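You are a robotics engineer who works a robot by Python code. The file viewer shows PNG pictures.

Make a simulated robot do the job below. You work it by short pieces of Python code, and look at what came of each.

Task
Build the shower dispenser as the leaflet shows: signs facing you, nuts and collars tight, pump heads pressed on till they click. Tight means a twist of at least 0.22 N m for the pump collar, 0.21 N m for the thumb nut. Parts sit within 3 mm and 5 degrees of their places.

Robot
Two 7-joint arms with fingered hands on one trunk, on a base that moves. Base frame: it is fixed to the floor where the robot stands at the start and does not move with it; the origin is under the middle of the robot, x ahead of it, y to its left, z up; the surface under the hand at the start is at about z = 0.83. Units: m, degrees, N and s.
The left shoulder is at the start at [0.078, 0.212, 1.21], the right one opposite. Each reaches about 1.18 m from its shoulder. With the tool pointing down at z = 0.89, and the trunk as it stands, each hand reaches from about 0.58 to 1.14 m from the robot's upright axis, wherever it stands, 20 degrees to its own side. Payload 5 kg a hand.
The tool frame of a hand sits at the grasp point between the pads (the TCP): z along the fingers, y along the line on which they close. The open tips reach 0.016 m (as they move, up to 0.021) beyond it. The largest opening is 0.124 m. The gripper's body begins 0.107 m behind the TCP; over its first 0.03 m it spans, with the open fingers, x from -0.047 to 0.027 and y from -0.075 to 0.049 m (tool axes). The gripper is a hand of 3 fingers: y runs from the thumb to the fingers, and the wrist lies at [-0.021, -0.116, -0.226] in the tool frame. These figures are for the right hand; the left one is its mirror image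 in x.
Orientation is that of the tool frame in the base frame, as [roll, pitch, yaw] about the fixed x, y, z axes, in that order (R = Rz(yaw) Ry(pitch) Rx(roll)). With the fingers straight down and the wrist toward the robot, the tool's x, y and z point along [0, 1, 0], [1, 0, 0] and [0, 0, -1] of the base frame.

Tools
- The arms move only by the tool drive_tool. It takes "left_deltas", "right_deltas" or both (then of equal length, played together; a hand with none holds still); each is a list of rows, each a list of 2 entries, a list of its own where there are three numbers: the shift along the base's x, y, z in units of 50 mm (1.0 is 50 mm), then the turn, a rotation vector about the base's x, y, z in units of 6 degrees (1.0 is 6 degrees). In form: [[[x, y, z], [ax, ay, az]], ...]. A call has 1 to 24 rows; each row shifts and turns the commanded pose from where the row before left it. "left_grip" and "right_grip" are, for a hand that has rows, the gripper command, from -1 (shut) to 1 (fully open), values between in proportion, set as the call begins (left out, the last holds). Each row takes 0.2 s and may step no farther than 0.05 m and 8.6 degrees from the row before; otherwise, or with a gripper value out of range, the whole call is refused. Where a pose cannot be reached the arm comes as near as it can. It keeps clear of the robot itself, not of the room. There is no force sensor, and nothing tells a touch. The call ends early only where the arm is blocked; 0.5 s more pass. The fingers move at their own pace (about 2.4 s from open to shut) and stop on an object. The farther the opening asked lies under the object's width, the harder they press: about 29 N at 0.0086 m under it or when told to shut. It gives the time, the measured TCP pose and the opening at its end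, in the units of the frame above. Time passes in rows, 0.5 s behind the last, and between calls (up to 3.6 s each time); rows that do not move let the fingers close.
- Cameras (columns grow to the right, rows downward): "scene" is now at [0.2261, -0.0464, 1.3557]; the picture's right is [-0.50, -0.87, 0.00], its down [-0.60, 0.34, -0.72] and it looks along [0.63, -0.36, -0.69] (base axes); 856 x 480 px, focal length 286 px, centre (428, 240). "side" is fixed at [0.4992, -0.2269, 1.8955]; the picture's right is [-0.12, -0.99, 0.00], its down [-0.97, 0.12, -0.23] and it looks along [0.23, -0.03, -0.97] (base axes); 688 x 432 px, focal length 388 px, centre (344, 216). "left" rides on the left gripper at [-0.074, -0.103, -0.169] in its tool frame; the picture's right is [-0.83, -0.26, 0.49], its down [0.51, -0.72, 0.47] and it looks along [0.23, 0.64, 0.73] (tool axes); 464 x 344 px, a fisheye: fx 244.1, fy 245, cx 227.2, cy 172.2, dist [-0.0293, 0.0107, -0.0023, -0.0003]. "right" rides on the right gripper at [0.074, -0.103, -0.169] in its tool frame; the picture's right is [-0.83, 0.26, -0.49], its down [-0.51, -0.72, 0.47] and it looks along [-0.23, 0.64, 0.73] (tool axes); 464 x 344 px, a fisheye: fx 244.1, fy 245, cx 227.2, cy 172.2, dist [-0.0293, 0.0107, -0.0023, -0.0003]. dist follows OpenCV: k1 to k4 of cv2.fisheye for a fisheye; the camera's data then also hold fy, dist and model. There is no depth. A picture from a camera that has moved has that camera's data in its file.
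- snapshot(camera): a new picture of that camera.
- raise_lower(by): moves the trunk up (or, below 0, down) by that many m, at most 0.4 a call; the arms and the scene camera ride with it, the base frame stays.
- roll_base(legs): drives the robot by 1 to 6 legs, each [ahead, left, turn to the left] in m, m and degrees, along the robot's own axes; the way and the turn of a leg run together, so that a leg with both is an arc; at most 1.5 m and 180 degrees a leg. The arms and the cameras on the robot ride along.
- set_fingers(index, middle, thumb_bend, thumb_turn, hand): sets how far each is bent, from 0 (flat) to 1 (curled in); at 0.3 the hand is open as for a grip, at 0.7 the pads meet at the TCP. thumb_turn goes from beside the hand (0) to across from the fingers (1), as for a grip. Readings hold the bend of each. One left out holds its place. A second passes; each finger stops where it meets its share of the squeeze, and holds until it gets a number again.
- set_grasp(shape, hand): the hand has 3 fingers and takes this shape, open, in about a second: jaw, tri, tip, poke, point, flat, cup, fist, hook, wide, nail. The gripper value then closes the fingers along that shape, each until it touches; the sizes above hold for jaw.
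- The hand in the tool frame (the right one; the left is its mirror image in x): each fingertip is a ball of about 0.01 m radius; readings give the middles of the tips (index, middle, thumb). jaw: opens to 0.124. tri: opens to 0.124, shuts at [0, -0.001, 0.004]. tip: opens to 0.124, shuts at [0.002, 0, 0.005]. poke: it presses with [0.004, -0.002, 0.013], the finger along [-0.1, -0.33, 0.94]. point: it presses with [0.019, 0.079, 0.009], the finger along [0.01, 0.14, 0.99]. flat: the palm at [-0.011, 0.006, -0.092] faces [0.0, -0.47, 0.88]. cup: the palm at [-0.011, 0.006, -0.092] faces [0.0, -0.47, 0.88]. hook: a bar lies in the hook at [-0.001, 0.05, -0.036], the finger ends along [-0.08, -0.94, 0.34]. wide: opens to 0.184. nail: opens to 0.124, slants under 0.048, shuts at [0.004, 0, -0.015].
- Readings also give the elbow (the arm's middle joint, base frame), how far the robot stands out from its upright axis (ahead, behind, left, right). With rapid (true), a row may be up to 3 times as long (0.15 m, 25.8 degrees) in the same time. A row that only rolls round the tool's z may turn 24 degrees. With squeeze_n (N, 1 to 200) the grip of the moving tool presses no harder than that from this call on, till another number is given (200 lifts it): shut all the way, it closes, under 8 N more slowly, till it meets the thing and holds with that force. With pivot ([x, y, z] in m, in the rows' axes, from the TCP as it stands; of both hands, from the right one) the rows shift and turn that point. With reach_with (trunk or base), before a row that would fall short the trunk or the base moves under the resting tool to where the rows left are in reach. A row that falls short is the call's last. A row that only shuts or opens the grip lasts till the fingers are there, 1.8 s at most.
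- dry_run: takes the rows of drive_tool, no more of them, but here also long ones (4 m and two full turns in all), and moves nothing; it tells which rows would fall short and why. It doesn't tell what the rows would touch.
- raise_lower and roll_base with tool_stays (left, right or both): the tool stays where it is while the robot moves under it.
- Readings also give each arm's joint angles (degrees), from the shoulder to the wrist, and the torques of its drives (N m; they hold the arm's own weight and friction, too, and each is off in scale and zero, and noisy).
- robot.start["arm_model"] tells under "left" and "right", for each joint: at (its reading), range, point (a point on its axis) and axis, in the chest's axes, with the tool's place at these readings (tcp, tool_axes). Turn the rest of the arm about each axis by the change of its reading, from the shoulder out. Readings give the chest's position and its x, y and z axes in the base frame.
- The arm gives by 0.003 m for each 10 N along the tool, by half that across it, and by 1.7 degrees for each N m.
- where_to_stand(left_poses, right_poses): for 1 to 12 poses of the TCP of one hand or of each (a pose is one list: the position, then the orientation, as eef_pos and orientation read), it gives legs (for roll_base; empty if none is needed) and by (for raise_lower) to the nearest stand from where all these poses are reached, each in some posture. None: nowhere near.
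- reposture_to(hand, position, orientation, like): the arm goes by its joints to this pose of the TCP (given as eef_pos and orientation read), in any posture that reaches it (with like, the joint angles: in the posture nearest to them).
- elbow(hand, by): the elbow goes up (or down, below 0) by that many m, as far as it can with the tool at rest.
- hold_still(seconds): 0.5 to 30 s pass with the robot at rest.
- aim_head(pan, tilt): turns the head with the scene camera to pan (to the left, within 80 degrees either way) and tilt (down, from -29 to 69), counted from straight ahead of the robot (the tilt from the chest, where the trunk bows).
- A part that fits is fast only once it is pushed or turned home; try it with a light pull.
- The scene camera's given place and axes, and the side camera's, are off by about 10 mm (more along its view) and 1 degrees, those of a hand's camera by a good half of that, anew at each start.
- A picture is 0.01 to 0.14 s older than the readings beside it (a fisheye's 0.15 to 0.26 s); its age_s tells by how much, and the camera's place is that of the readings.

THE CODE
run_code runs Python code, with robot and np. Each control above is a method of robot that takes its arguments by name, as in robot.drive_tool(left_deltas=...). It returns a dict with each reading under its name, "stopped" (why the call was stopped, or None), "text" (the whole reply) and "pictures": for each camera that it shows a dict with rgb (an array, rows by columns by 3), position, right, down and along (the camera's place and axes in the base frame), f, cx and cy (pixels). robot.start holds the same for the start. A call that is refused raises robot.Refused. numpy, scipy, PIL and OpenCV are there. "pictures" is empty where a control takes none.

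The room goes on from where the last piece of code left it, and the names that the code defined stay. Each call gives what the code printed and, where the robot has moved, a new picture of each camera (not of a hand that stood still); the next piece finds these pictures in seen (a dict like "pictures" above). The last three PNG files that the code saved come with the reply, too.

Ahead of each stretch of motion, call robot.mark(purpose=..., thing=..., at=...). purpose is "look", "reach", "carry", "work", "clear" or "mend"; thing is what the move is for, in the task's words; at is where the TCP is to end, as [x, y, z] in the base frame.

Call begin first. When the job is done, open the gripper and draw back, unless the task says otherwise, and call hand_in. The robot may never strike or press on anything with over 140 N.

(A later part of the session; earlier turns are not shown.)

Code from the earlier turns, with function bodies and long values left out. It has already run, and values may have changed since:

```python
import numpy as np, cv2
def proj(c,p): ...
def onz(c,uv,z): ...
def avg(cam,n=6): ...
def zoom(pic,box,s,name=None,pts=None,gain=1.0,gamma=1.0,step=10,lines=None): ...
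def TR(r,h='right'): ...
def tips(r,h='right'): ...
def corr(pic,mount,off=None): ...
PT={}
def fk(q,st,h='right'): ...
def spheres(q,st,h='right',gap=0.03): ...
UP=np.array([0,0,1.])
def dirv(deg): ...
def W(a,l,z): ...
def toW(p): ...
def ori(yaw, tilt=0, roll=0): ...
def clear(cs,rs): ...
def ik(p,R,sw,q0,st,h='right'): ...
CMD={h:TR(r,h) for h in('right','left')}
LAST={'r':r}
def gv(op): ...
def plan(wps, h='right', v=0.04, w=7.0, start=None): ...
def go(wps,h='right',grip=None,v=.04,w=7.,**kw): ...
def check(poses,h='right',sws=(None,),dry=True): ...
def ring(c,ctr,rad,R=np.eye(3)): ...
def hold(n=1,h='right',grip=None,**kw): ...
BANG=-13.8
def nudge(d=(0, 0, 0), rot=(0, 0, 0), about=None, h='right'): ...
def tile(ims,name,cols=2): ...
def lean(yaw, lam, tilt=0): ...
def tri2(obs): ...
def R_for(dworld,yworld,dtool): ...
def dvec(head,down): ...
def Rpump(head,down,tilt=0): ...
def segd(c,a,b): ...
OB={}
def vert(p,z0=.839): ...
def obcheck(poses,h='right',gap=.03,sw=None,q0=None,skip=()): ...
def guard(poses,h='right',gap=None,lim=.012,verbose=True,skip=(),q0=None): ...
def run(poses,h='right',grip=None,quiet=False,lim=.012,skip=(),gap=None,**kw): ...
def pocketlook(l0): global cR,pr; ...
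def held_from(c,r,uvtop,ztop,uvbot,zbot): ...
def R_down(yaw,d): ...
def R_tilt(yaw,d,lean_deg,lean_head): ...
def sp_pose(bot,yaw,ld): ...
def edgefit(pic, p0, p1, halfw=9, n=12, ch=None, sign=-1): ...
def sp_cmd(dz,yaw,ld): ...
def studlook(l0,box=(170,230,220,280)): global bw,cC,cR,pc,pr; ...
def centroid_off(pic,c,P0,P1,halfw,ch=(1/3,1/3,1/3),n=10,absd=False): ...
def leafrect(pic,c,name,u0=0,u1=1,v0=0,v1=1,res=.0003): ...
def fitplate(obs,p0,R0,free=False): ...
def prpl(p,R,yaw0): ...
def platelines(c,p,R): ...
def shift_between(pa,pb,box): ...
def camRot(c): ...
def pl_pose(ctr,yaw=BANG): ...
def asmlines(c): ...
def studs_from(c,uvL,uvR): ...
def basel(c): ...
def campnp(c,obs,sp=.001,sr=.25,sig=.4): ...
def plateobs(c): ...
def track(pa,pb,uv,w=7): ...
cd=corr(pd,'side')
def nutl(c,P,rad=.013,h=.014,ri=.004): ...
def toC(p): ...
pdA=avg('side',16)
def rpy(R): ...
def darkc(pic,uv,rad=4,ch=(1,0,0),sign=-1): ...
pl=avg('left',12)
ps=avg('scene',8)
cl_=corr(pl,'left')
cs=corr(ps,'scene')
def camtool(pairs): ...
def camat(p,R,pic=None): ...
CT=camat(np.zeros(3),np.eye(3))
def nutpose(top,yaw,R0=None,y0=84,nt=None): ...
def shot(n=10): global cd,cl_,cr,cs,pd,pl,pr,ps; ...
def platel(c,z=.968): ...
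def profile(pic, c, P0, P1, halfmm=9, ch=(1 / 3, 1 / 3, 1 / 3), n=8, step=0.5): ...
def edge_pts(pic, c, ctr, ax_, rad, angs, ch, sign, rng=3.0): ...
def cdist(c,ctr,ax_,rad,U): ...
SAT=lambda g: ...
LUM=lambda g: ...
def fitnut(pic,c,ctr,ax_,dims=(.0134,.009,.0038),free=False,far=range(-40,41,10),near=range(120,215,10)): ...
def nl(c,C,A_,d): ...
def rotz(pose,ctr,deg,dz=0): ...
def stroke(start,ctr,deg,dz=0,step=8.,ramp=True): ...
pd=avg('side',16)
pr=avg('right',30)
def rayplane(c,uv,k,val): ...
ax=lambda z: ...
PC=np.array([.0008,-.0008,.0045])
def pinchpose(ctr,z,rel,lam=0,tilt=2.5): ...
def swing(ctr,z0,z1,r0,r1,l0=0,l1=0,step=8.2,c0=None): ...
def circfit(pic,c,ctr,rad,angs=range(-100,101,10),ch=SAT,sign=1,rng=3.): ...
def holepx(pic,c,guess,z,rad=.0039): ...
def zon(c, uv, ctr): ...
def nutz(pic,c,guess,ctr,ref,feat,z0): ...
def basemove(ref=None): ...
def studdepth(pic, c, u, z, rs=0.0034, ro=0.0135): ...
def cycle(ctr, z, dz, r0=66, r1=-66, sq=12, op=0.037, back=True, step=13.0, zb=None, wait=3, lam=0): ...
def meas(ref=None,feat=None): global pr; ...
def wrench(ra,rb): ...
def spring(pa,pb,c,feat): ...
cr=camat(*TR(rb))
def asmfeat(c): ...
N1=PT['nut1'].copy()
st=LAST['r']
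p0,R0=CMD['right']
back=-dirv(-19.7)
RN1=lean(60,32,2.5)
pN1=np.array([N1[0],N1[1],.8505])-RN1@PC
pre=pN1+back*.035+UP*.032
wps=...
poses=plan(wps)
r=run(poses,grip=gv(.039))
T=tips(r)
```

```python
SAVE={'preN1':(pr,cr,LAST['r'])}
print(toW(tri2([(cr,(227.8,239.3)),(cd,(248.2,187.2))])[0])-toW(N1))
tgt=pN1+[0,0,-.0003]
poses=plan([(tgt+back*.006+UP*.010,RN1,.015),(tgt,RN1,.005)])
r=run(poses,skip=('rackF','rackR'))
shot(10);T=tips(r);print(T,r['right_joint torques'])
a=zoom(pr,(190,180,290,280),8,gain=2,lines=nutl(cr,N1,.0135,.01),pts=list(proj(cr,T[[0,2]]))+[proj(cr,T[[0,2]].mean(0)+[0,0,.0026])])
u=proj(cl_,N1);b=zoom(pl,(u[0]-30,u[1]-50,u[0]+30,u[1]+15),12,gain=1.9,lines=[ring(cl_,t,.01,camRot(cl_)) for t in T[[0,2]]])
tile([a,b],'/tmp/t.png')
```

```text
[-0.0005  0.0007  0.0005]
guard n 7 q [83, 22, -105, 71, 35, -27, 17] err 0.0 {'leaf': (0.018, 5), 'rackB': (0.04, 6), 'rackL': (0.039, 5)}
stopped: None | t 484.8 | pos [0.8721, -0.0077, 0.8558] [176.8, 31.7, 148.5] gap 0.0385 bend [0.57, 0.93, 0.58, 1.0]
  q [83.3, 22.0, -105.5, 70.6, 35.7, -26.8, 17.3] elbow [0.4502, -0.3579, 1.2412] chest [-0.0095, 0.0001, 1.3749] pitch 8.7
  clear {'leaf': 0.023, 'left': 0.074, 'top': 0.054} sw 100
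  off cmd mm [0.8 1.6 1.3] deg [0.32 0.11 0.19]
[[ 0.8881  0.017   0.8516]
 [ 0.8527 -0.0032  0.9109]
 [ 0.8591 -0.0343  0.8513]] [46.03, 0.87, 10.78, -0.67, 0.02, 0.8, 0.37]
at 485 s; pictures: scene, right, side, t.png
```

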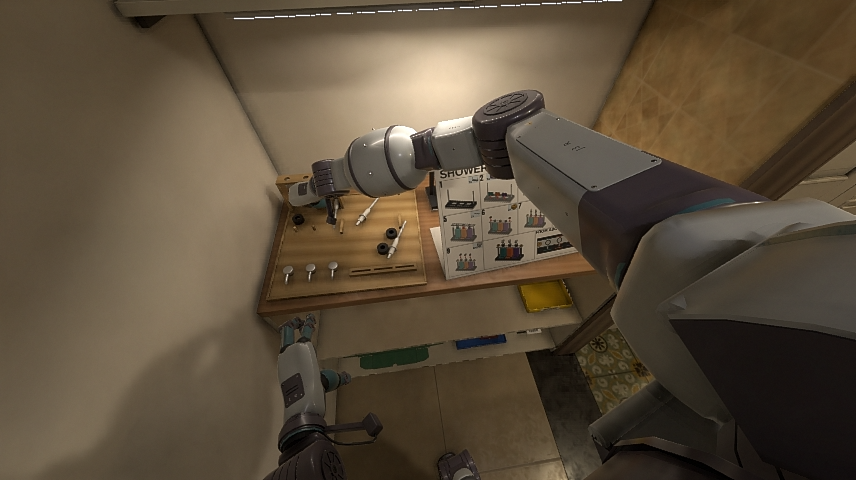

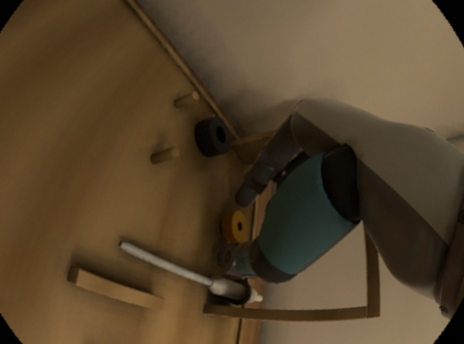

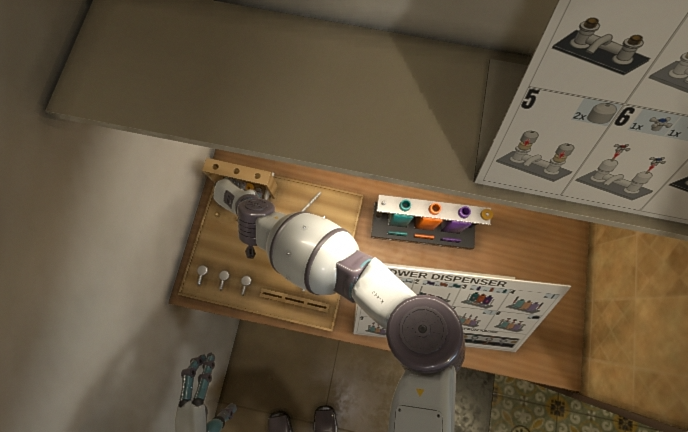

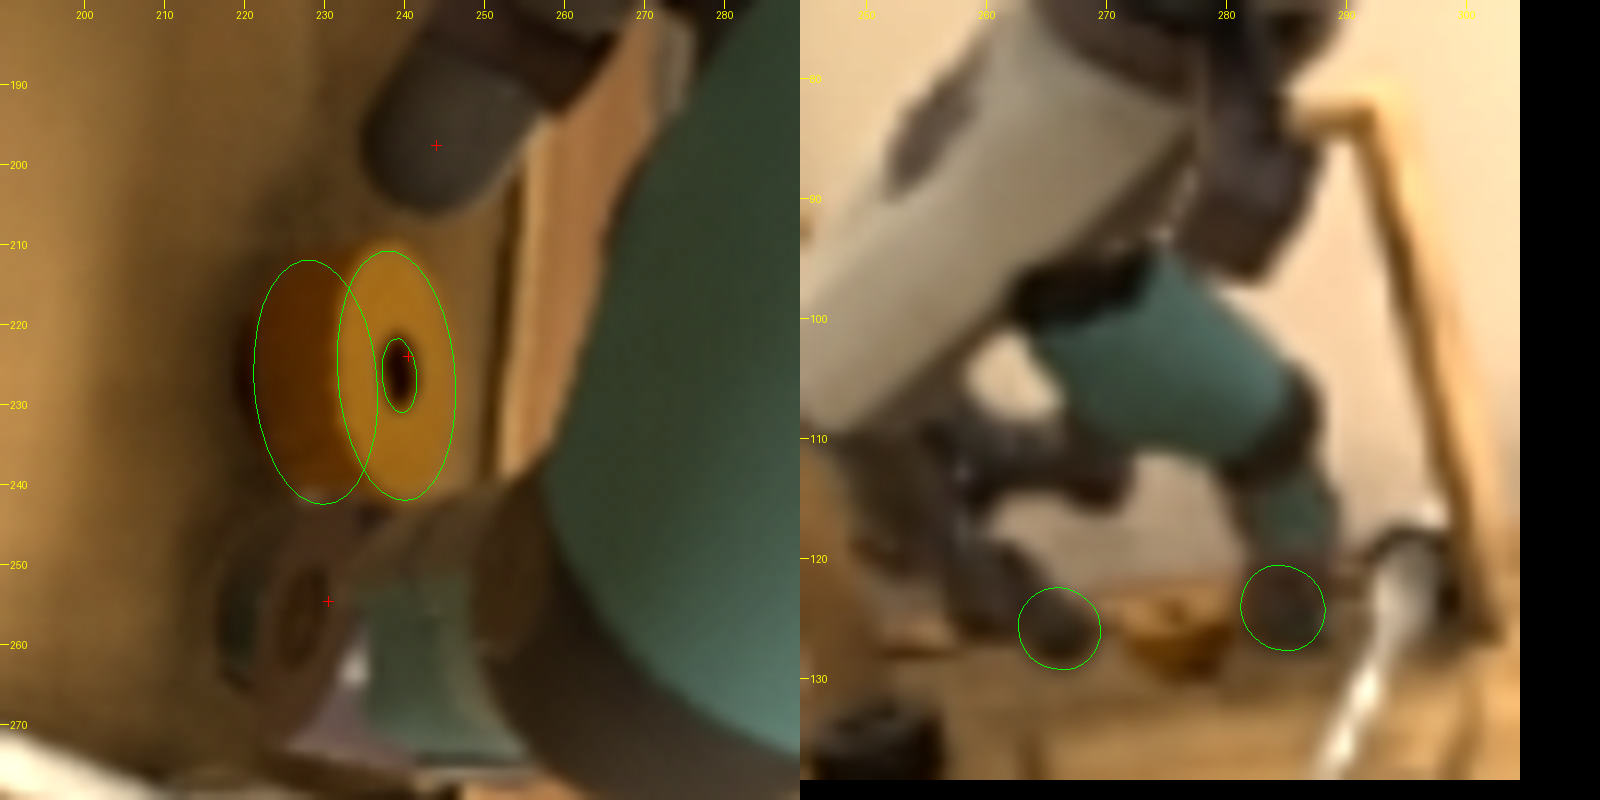

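```python
p,R=CMD['right']
r=run([(p+[0,0,-.0011]-R[:,1]*.001,R)],quiet=True,skip=('rackF','rackR'))
r=hold(1,grip=-1,squeeze_n=14,skip=('rackF','rackR'));prG=avg('right',10);rG=r;poseG=CMD['right']
uG=darkc(prG,(239.5,225),6);print(uG)
p,R=CMD['right']
robot.mark(purpose='carry',thing='thumb nut',at=W(0,.125,1.0).round(3).tolist())
r=go([(p+back*.004+UP*.008,R,.006),(p+back*.04+UP*.04,R,.02)],skip=('rackF','rackR'))
shot(10);uN=darkc(pr,(239.5,225),6);print(uN,r['right_fingertips'])
a=zoom(prG,(205,195,265,255),12,gain=2);b=zoom(pr,(205,195,265,255),12,gain=2)
u=proj(cl_,TR(r)[0]);c=zoom(pl,(u[0]-25,u[1]-25,u[0]+25,u[1]+15),14,gain=1.9)
tile([a,b,c],'/tmp/t.png')
```

```text
stopped: None | t 487.3 | pos [0.8705, -0.008, 0.8545] [176.9, 31.8, 148.4] gap 0.0229 bend [0.62, 0.97, 0.62, 1.0]
  q [83.2, 22.1, -105.5, 70.6, 35.5, -26.7, 17.3] elbow [0.451, -0.3572, 1.2376] chest [-0.0092, 0.0002, 1.3749] pitch 8.8
  clear {'leaf': 0.022, 'left': 0.076, 'top': 0.052} sw 100
  off cmd mm [-0.3  2.2  1.2] deg [0.2  0.07 0.04]
[240.8278 223.6403]
guard n 6 q [85, 26, -104, 81, 32, -34, 21] err 0.0 {'leaf': (0.02, 0), 'rackB': (0.04, 0), 'rackL': (0.04, 0)}
stopped: None | t 489.1 | pos [0.8339, 0.0044, 0.8957] [176.9, 31.8, 148.4] gap 0.0247 bend [0.63, 1.0, 0.62, 1.0]
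  q [85.1, 25.5, -104.1, 81.2, 32.5, -33.6, 21.1] elbow [0.4452, -0.3838, 1.2589] chest [-0.0084, 0.0003, 1.3742] pitch 8.8
  clear {'leaf': 0.034, 'left': 0.075, 'top': 0.091} sw 98
  off cmd mm [0.8 1.1 2.4] deg [0.2  0.07 0.04]
[240.4178 224.0336] [[0.0025, 0.0202, 0.0054], [-0.0118, -0.0027, -0.0719], [-0.0015, -0.0224, 0.003]]
at 489 s; pictures: scene, right, side, t.png
```

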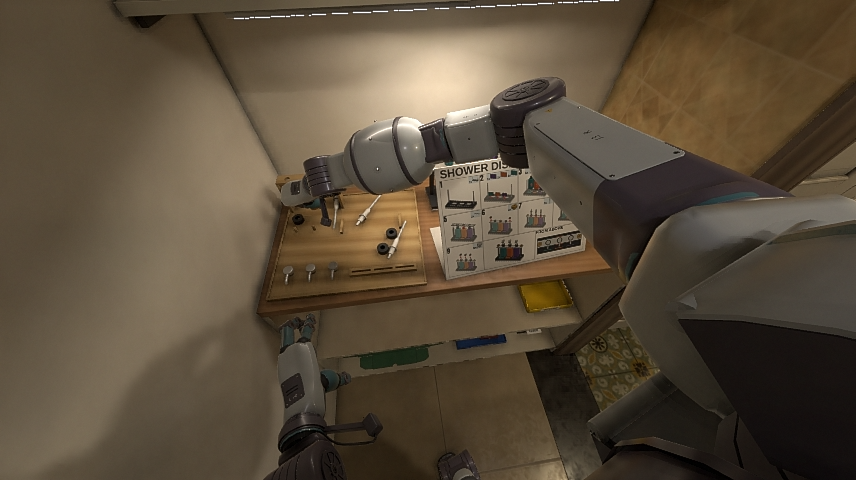

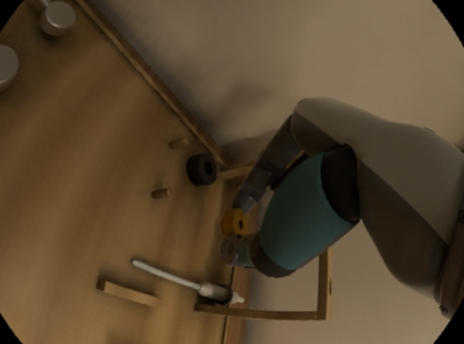

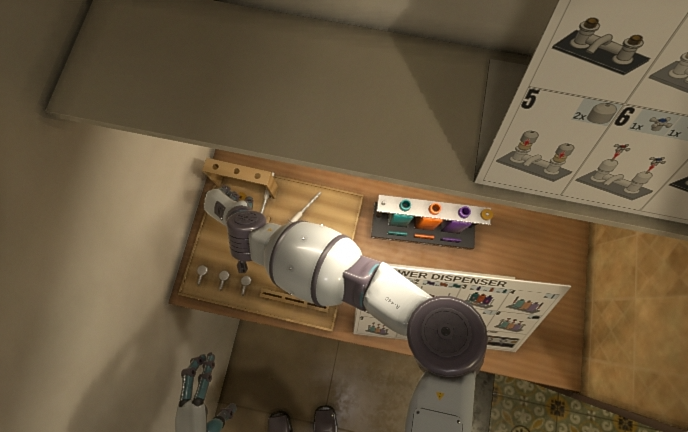

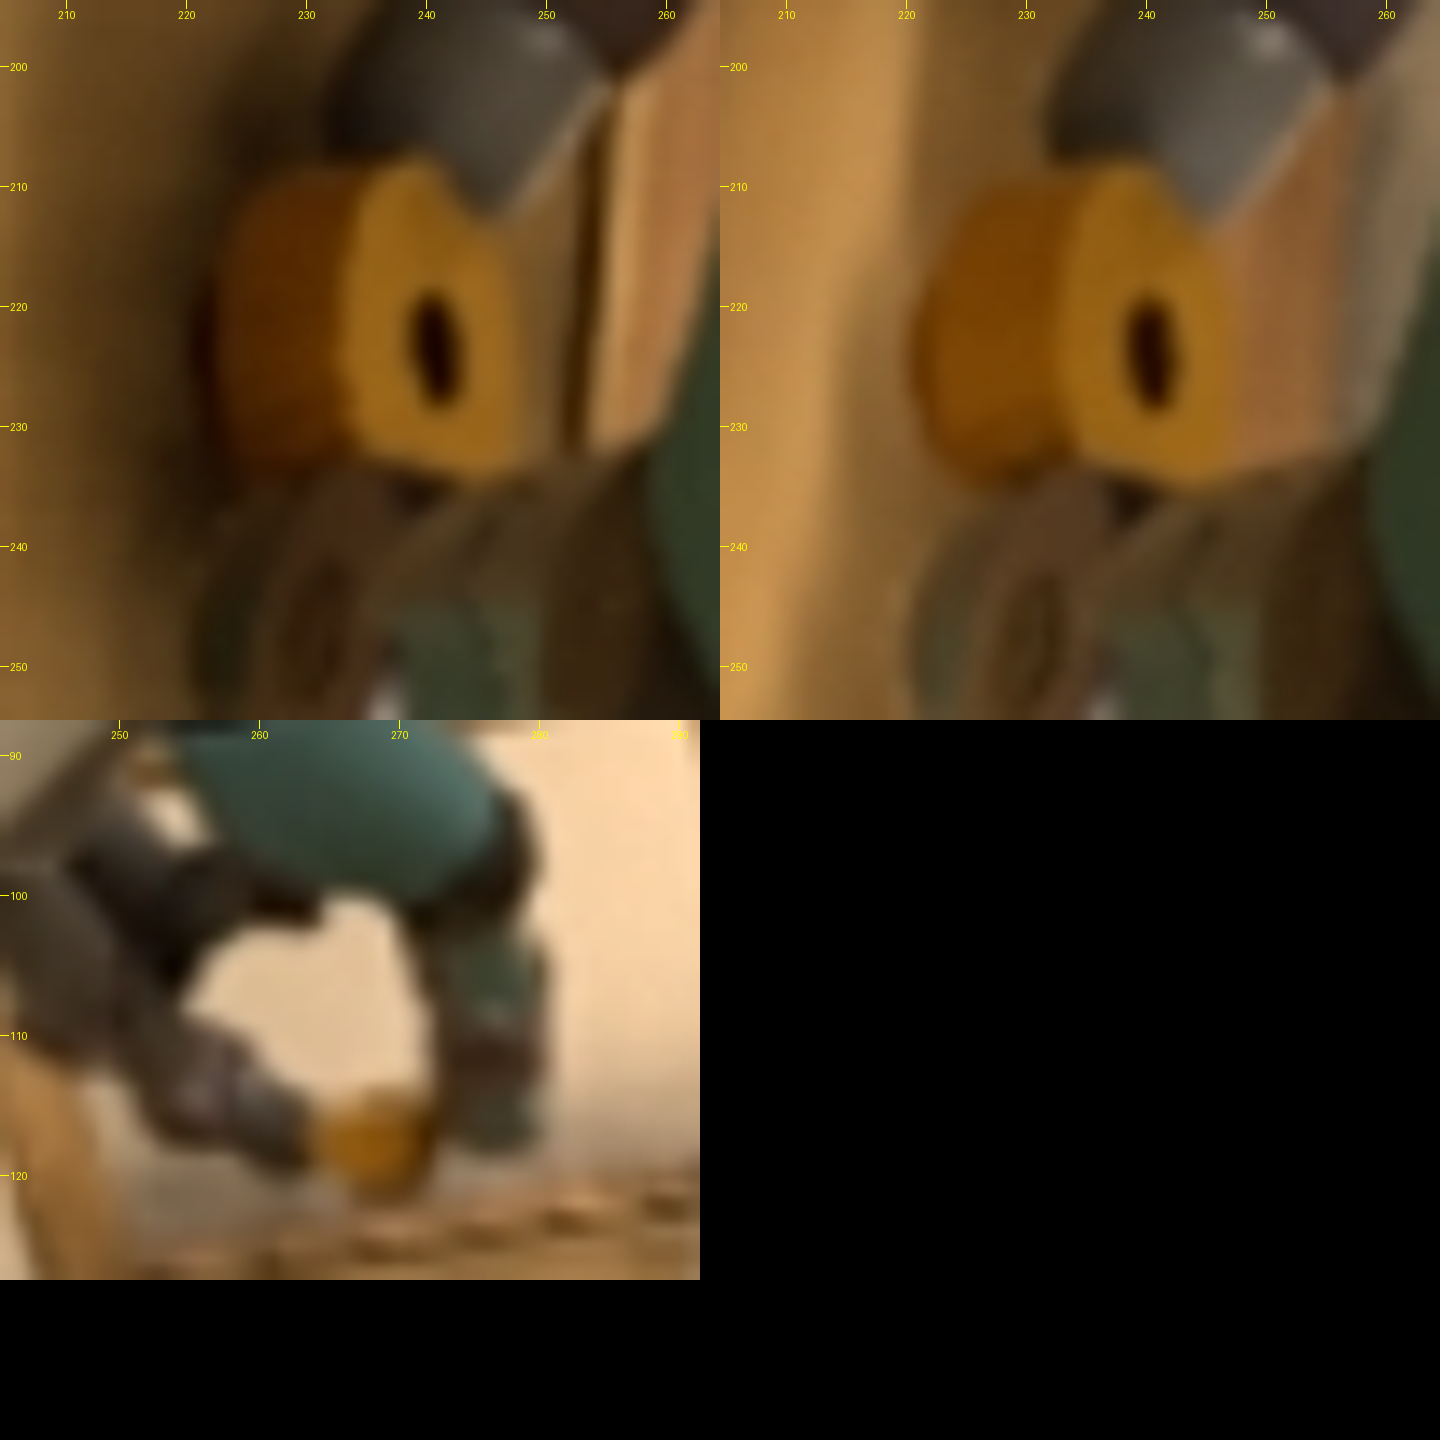

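```python
NT=rayplane(CT,uN,1,-.001);print(NT*1000,((onz(camat(*TR(rG)),uG,.8536)-TR(rG)[0])@TR(rG)[1]*1000).round(1))
NT=(NT+(onz(camat(*TR(rG)),uG,.8536)-TR(rG)[0])@TR(rG)[1])/2; NT=rayplane(CT,uN,2,NT[2]);print(NT*1000)
Rn=CMD['right'][1];SL=W(.0005,.125,0);st=LAST['r']
for rel in (20,5,-10,-25,-40):
    p_,R_=nutpose(SL+[0,0,1.0],BANG+rel,y0=60)
    q,e,_=ik(p_,R_,98,[90,50,-100,90,30,-70,60],st); d=clear(*spheres(q,st)); print(rel,q.round(0),round(e,1),{k:round(float(v),3) for k,v in d.items() if v<.08})
```

```text
[ 0.2018 -1.      1.0048] [-0.1 -0.4  1.1]
[ 0.1763 -0.9657  1.06  ]
20 [  91.   54. -101.  102.   30.  -71.   50.] 0.0 {'leaf': 0.048}
5 [  92.   49. -101.   98.   33.  -83.   60.] 0.0 {'leaf': 0.065}
-10 [  92.   44. -101.   92.   38.  -93.   69.] 0.0 {'leaf': 0.075, 'back': 0.073}
-25 [  92.   39. -101.   85.   43. -101.   77.] 0.0 {'leaf': 0.077, 'shelf': 0.071, 'back': 0.063}
-40 [  92.   35. -100.   76.   50. -107.   85.] 0.0 {'shelf': 0.062, 'back': 0.055}
at 489 s; pictures: none, as the robot has not moved
```

```python
def np1(top,yaw): return nutpose(top,yaw,y0=60)
hov=np1(SL+[0,0,1.006],BANG-20)
wps=[(*np1((.77,-.07,.99),40),.04),(*np1(W(0,.22,1.025),0),.045),(*np1(SL+[0,0,1.02],BANG-18),.03),(*hov,.01)]
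poses=plan(wps)
r=run(poses,lim=.02)
shot(12);p,R=TR(r);uN=darkc(pr,(240.4,224),6);print(uN);NT=rayplane(CT,uN,2,.0011);Ntop=p+R@NT;print(toW(Ntop),toW(CMD['right'][0]+CMD['right'][1]@NT))
ax=lambda z:np.array([Ntop[0],Ntop[1],z])
axl=lambda c:[proj(c,np.array([ax(.965),ax(1.01)])),ring(c,ax(.971),.0035),ring(c,ax(.9855),.0035),ring(c,ax(Ntop[2]-.014),.008)]+nutl(c,Ntop,.0135,.01)
a=zoom(pr,(185,195,260,255),12,gain=1.6,lines=axl(cr))
ims=[a]
for p_,c_ in ((pl,cl_),(ps,cs),(pd,cd)):
    u=proj(c_,ax(.99));ims.append(zoom(p_,(u[0]-20,u[1]-18,u[0]+20,u[1]+16),21,gain=1.3,lines=axl(c_),step=5))
tile(ims,'/tmp/t.png')
profile(pr,cr,ax(.974),ax(.984));profile(pl,cl_,ax(.974),ax(.983));profile(ps,cs,ax(.974),ax(.981));
```

```text
guard n 17 q [86, 41, -91, 88, 36, -102, 70] err 0.0 {'leaf': (0.035, 0)}
stopped: None | t 493.1 | pos [0.753, -0.3583, 1.0078] [177.2, 31.9, 54.8] gap 0.0225 bend [0.63, 1.0, 0.63, 1.0]
  q [85.9, 41.3, -91.0, 87.6, 36.0, -101.6, 69.8] elbow [0.3844, -0.4997, 1.2868] chest [-0.0089, 0.0002, 1.3744] pitch 8.7
  clear {'leaf': 0.067, 'shelf': 0.084, 'back': 0.066} sw 91
  off cmd mm [1.  2.1 0.8] deg [0.13 0.06 0.08]
[240.1878 223.8054]
[0.0011 0.1275 1.0066] [0.0007 0.1251 1.0058]
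left dir (a,l) 0.97 0.26
-9.0:110 -8.5:109 -8.0:108 -7.5:106 -7.0:105 -6.5:104 -6.0:105 -5.5:105 -5.0:105 -4.5:100 -4.0:91 -3.5:77 -3.0:62 -2.5:50 -2.0:45 -1.5:43 -1.0:44 -0.5:46 0.0:48 0.5:50 1.0:50 1.5:50 2.0:50 2.5:51 3.0:55 3.5:62 4.0:73 4.5:84 5.0:92 5.5:97 6.0:97 6.5:96 7.0:96 7.5:96 8.0:96 8.5:96 9.0:95
left dir (a,l) 0.35 0.94
-9.0:152 -8.5:147 -8.0:140 -7.5:132 -7.0:121 -6.5:108 -6.0:97 -5.5:86 -5.0:78 -4.5:71 -4.0:66 -3.5:63 -3.0:62 -2.5:63 -2.0:67 -1.5:73 -1.0:82 -0.5:92 0.0:104 0.5:116 1.0:129 1.5:139 2.0:147 2.5:152 3.0:155 3.5:156 4.0:157 4.5:158 5.0:158 5.5:157 6.0:157 6.5:156 7.0:156 7.5:156 8.0:155 8.5:155 9.0:155
left dir (a,l) 0.22 0.97
-9.0:55 -8.5:53 -8.0:51 -7.5:48 -7.0:43 -6.5:39 -6.0:36 -5.5:34 -5.0:33 -4.5:32 -4.0:31 -3.5:33 -3.0:35 -2.5:38 -2.0:40 -1.5:41 -1.0:40 -0.5:38 0.0:35 0.5:32 1.0:30 1.5:30 2.0:31 2.5:33 3.0:35 3.5:38 4.0:44 4.5:52 5.0:62 5.5:73 6.0:82 6.5:92 7.0:103 7.5:115 8.0:128 8.5:141 9.0:152
at 493 s; pictures: scene, right, side, t.png
```

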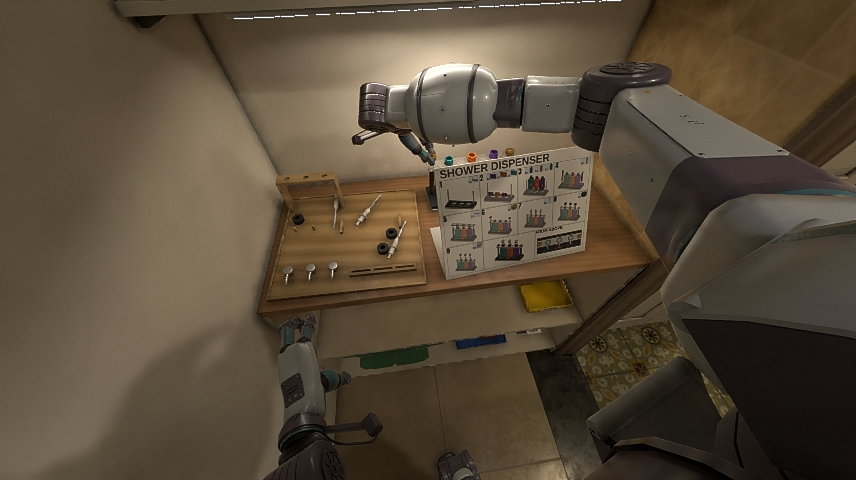

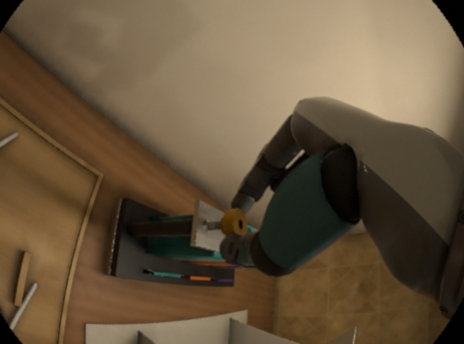

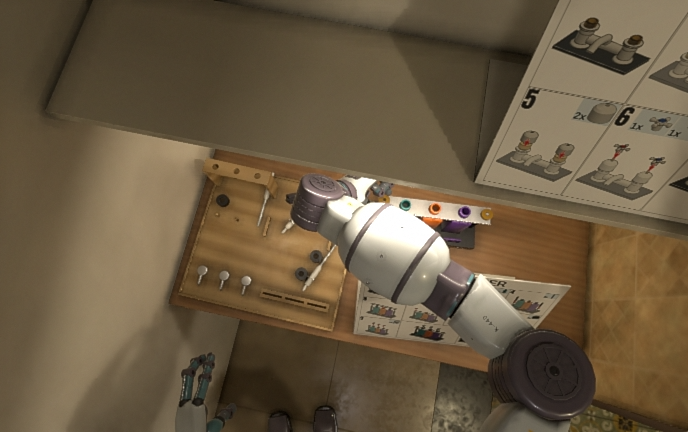

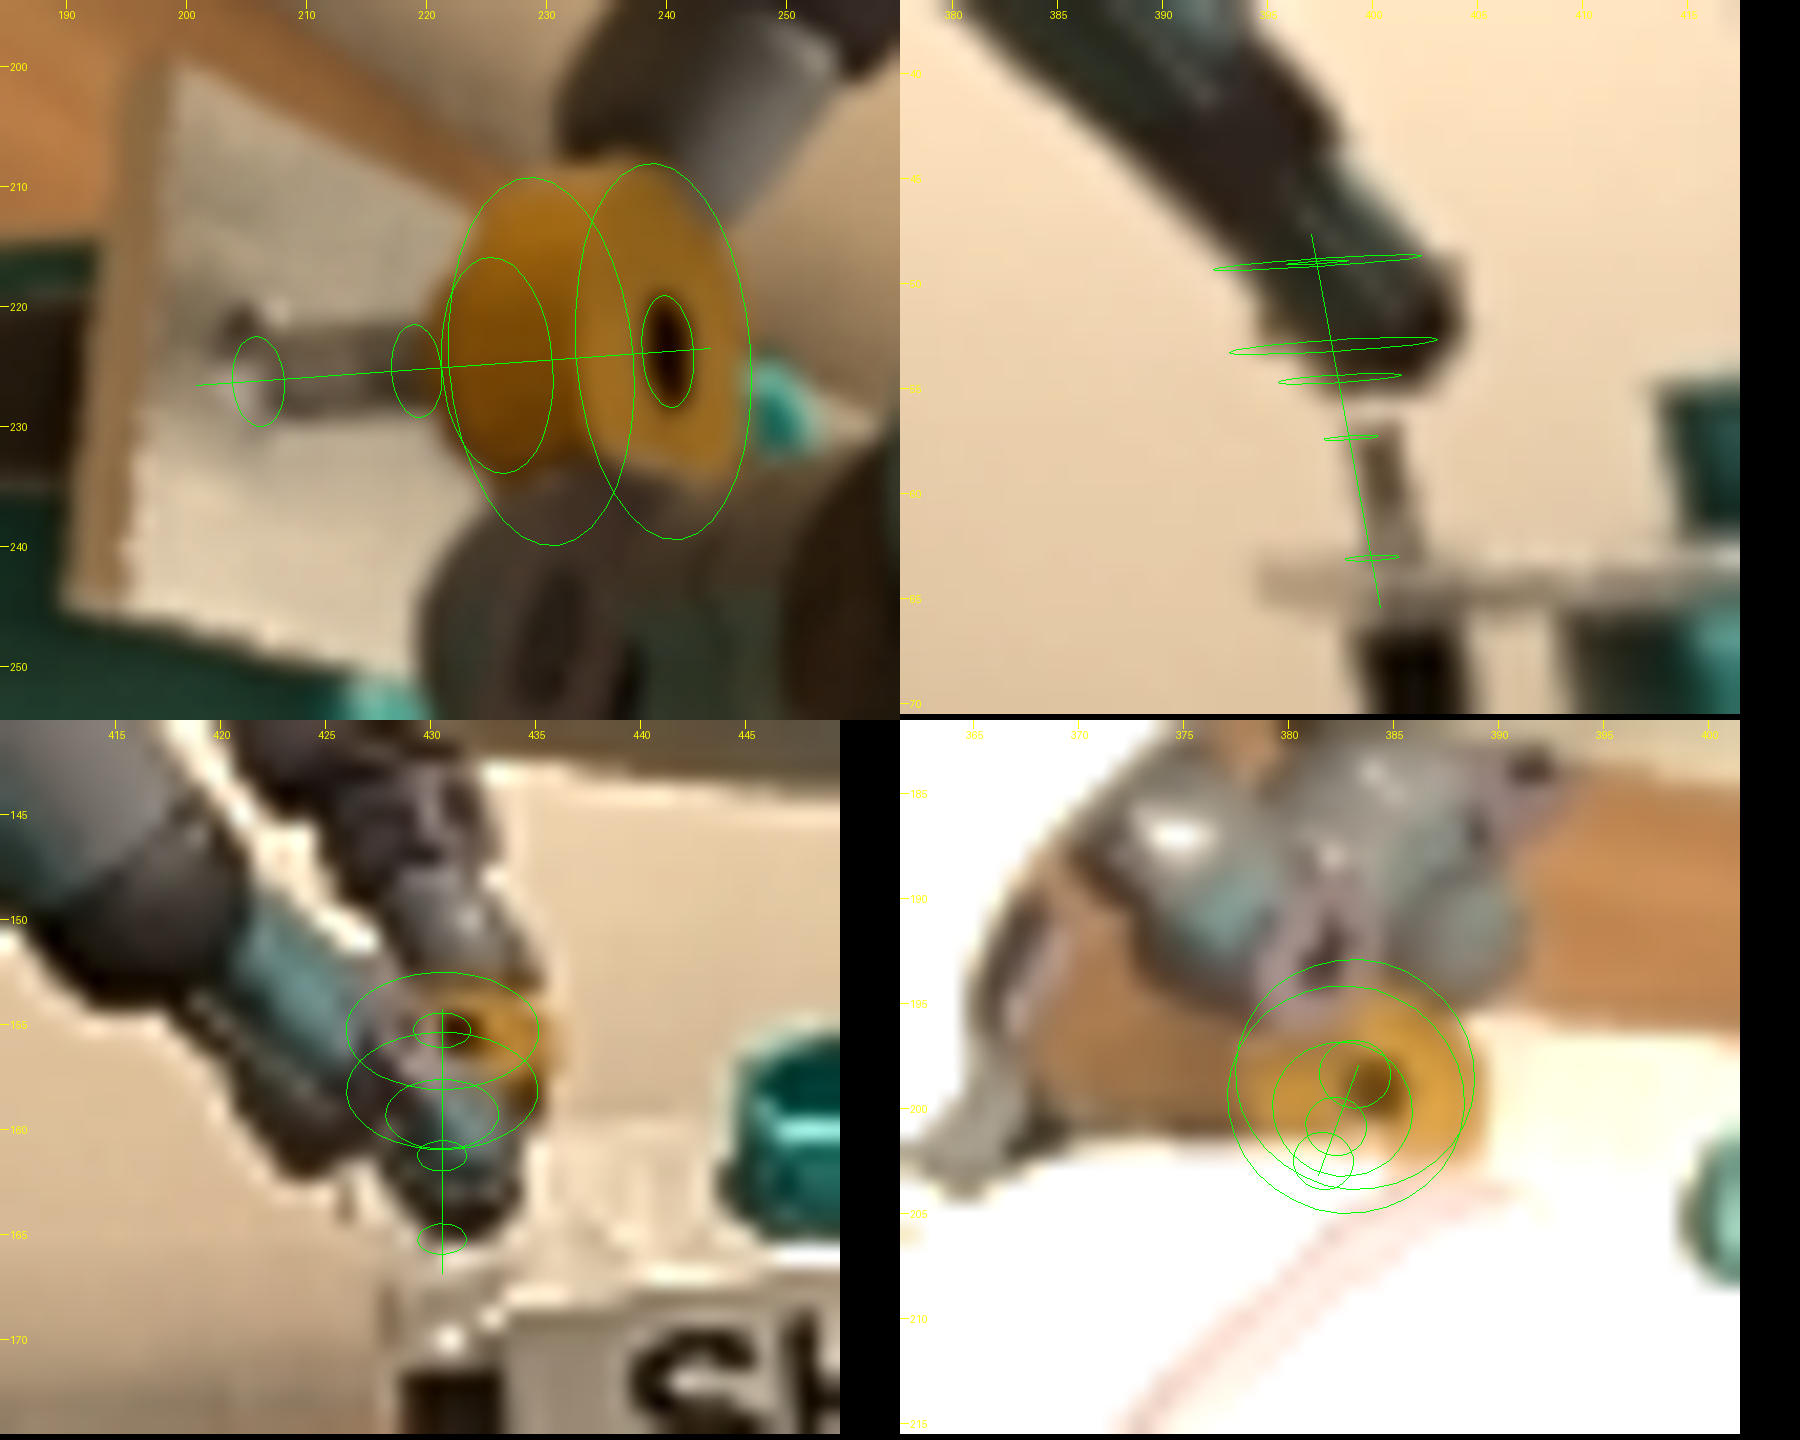

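```python
cdA=corr(pdA,'side')
us=darkc(pdA,(383.3,202),3.5,ch=(1/3,1/3,1/3));un=darkc(pd,(383.9,199),3,ch=(1,0,0))
print(us,un,toW(onz(cdA,us,.978)),toW(onz(cd,un,Ntop[2])))
tile([zoom(pdA,(373,192,393,212),30,gain=.9,gamma=2,step=5,lines=[proj(cdA,np.array([W(0,.125,.97),W(0,.125,.986)])),ring(cdA,W(0,.125,.986),.0035)]),zoom(pl,(390,45,410,65),30,gain=2.2,step=5)],'/tmp/t.png')
```

```text
[382.4654 203.907 ] [384.0409 199.0553] [-0.0042  0.1257  0.978 ] [-0.0003  0.1252  1.0066]
at 493 s; pictures: t.png
```

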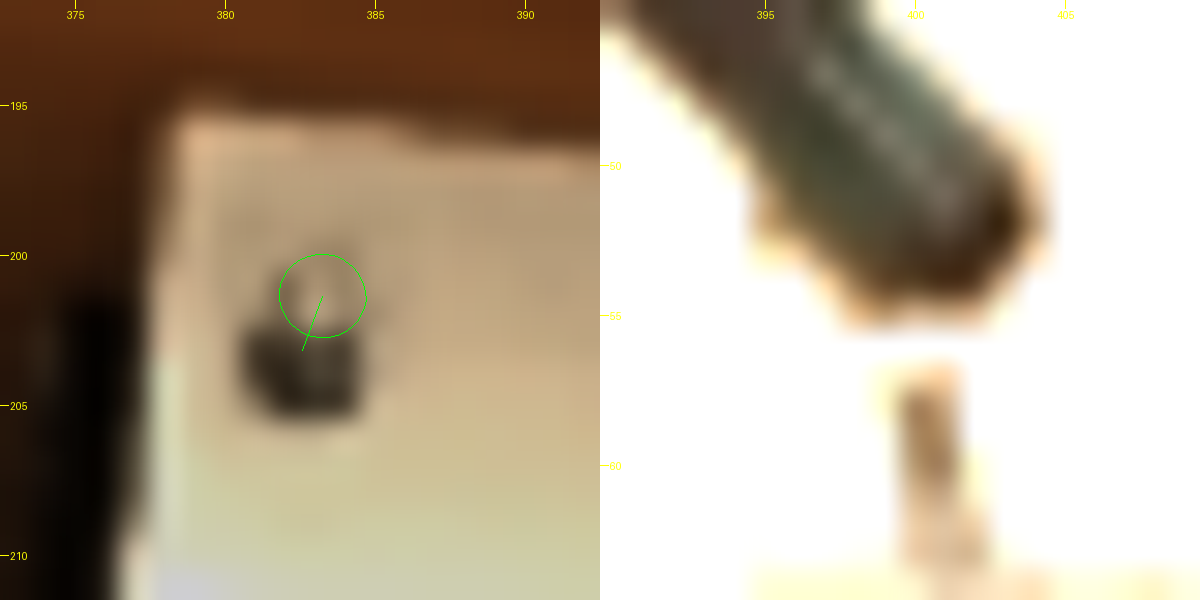

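```python
prev=pr
p1,R1=nudge((.0004,-.0003,-.002))
r=go([(p1,R1,.002),(p1+[0,0,-.0065],R1,.002)],squeeze_n=11)
shot(12);p,R=TR(r);uN=darkc(pr,(240.4,224),6);print(uN)
a=zoom(pr,(195,195,260,255),12,gain=1.6);b=zoom(prev,(195,195,260,255),12,gain=1.6)
c=zoom(pl,(388,45,412,69),30,gain=1.5,step=5)
tile([a,b,c],'/tmp/t.png')
```

```text
guard n 6 q [85, 41, -91, 87, 36, -101, 70] err 0.0 {}
stopped: None | t 494.6 | pos [0.7529, -0.3604, 0.999] [177.2, 31.9, 54.8] gap 0.022 bend [0.62, 1.0, 0.63, 1.0]
  q [85.2, 41.2, -91.0, 87.2, 35.6, -101.1, 70.0] elbow [0.3843, -0.501, 1.2807] chest [-0.0088, 0.0003, 1.3744] pitch 8.7
  clear {'leaf': 0.059, 'shelf': 0.091, 'back': 0.066} sw 91
  off cmd mm [0.6 0.4 0.5] deg [0.13 0.06 0.08]
[239.9343 223.8138]
at 495 s; pictures: scene, right, side, t.png
```

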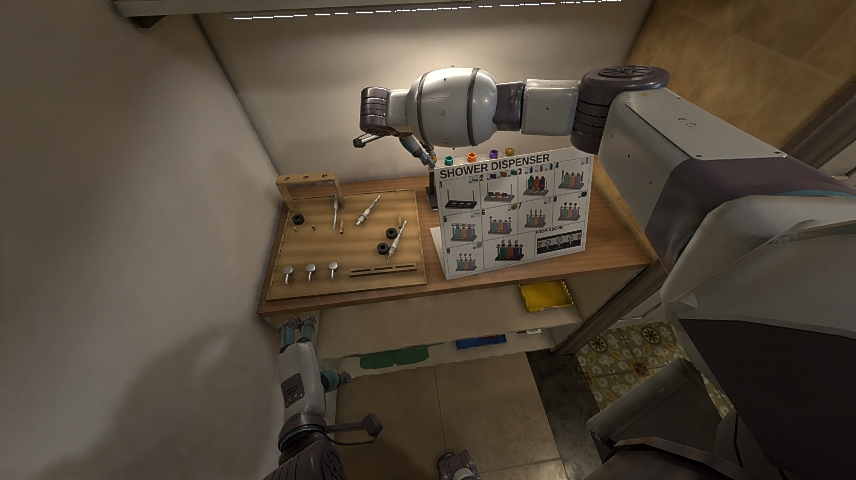

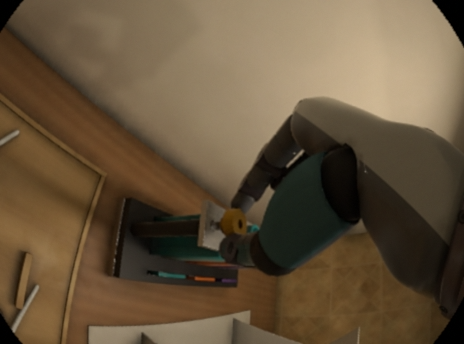

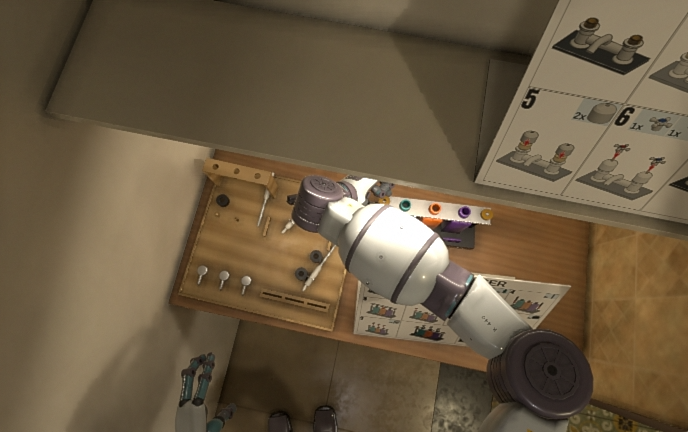

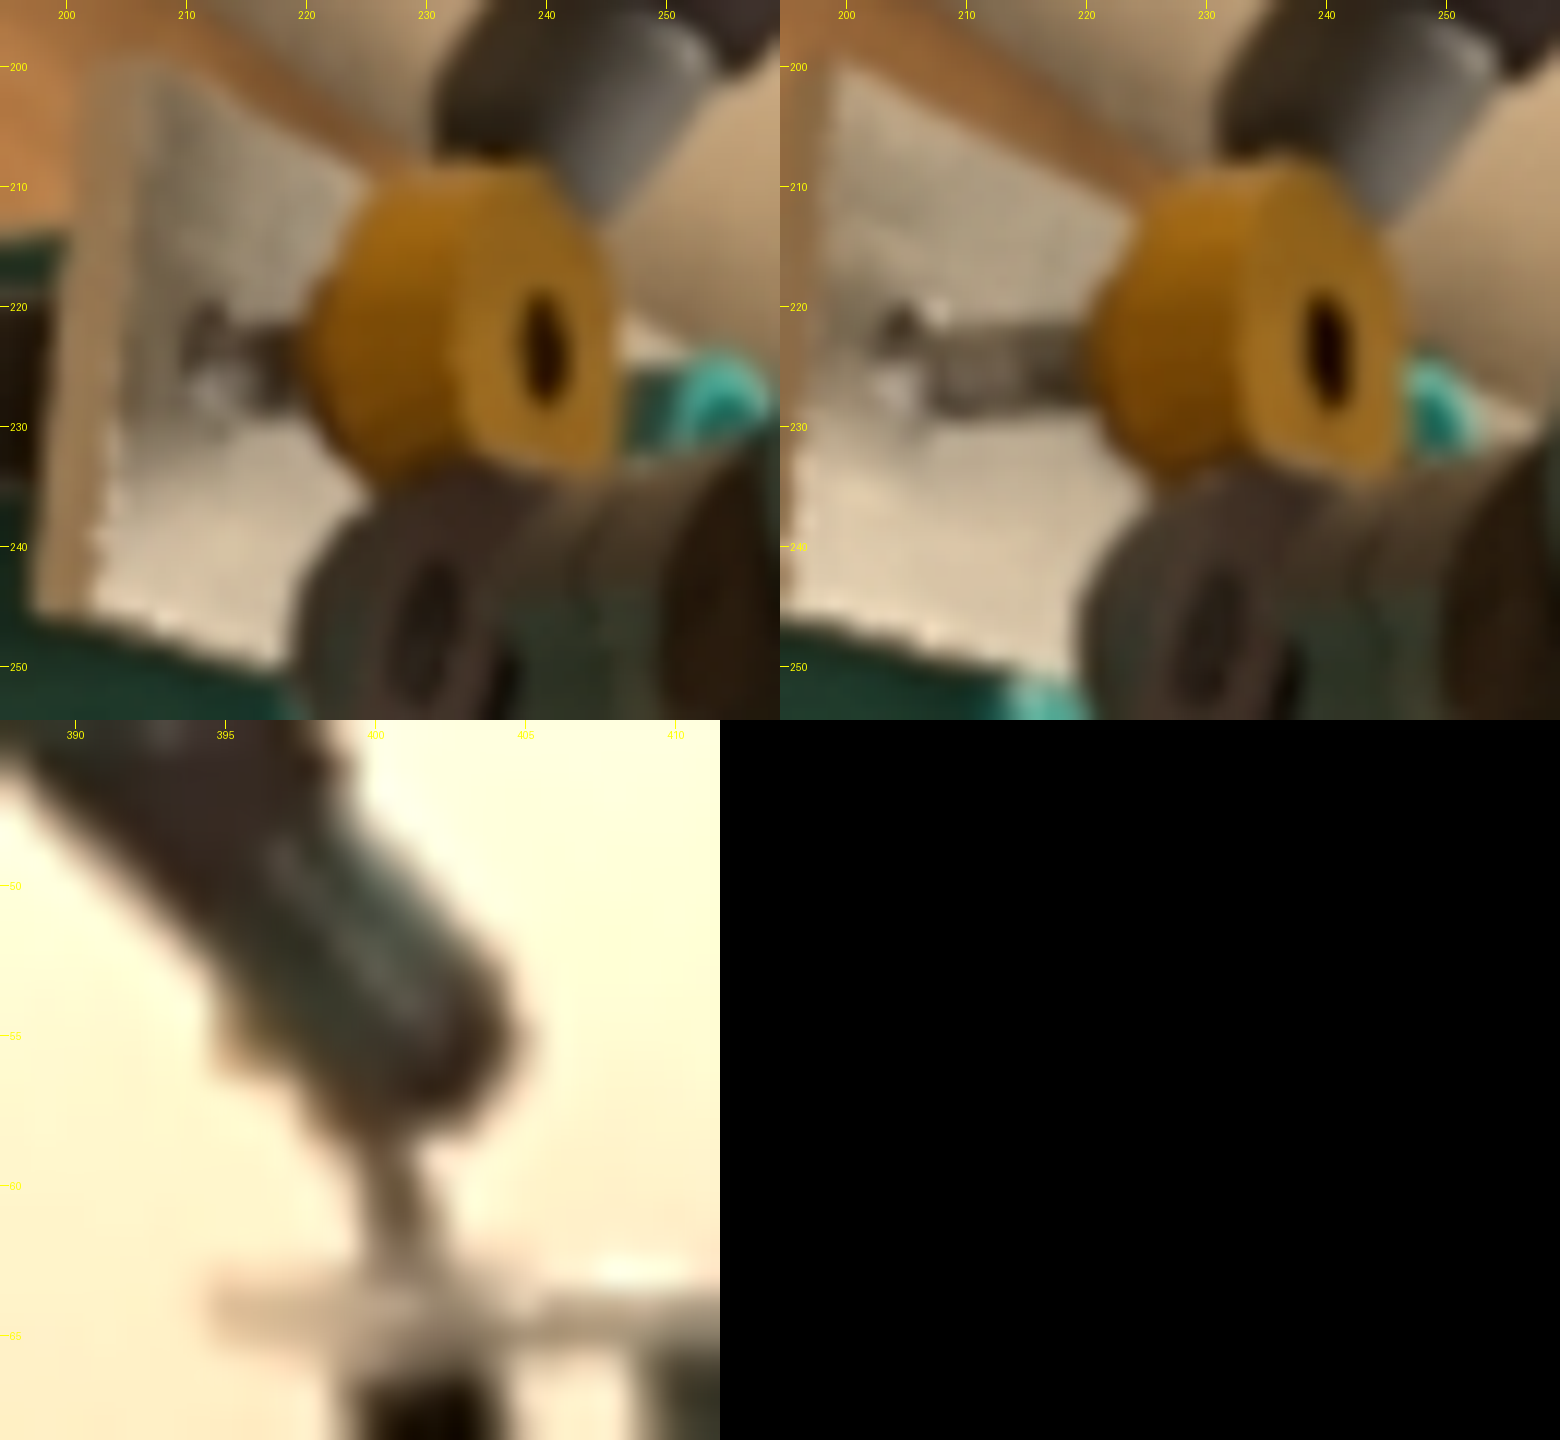

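```python
p,R=CMD['right']
r=go([(p+[0,0,-.0062],R,.003)],quiet=True);pq=avg('right',8);print(darkc(pq,(240,224),6),((TR(r)[0]-CMD['right'][0])*1000).round(1))
p,R=CMD['right'];pcn=p+R@PC;print(toW(pcn),toW(p+R@NT))
robot.mark(purpose='work',thing='thumb nut',at=W(.0008,.125,.992).round(3).tolist())
r=hold(1,grip=gv(.0375),quiet=True);pI=avg('right',10);poseI=CMD['right'];uI=darkc(pI,(240,224),6);print(uI)
AXL=W(.0008,.1249,0)
poses=swing(AXL,pcn[2],.9875,-20,64,32,0,c0=pcn,step=8.2)
r=run(poses)
shot(12);cJ=camat(*CMD['right']);uJ=holepx(pr,cJ,(239,223),.991);print(uJ,zon(cJ,uJ,AXL),zon(cr,uJ,AXL))
print('tri',toW(tri2([(camat(*poseI),uI),(cJ,uJ)])[0]),studdepth(pr,cJ,uJ,.990))
a=zoom(pr,(185,175,285,275),8,gain=1.6,pts=[uJ]);b=zoom(pI,(195,195,260,255),12,gain=1.6)
c=zoom(pl,(380,40,425,72),18,gain=1.3,step=5)
tile([a,b,c],'/tmp/t.png')
```

```text
[239.5355 223.612 ] [0.7 1.3 0.7]
[0.0007 0.1234 0.9881] [0.0011 0.1248 0.9911]
[240.0722 223.0966]
guard n 12 q [84, 59, -88, 82, 108, -45, -40] err 0.0 {'leaf': (0.032, 6), 'tealN': (0.042, 11)}
stopped: None | t 500.7 | pos [0.7515, -0.3589, 0.9931] [177.3, 0.0, 140.4] gap 0.035 bend [0.57, 0.93, 0.59, 1.0]
  q [83.3, 59.6, -86.4, 82.2, 107.6, -45.4, -39.2] elbow [0.2756, -0.6091, 1.3004] chest [-0.0082, 0.0003, 1.3738] pitch 8.9
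  clear {'leaf': 0.067, 'shelf': 0.071, 'back': 0.086} sw 93
  off cmd mm [-0.8  1.6  1.1] deg [ 0.15 -0.13  0.2 ]
[238.6891 224.8849] (np.float64(0.9884782842769522), np.float64(-0.4784942158179137)) (np.float64(0.989188687651932), np.float64(1.2704311093616805))
tri [0.0012 0.124  0.99  ] -4.82
at 501 s; pictures: scene, right, side, t.png
```

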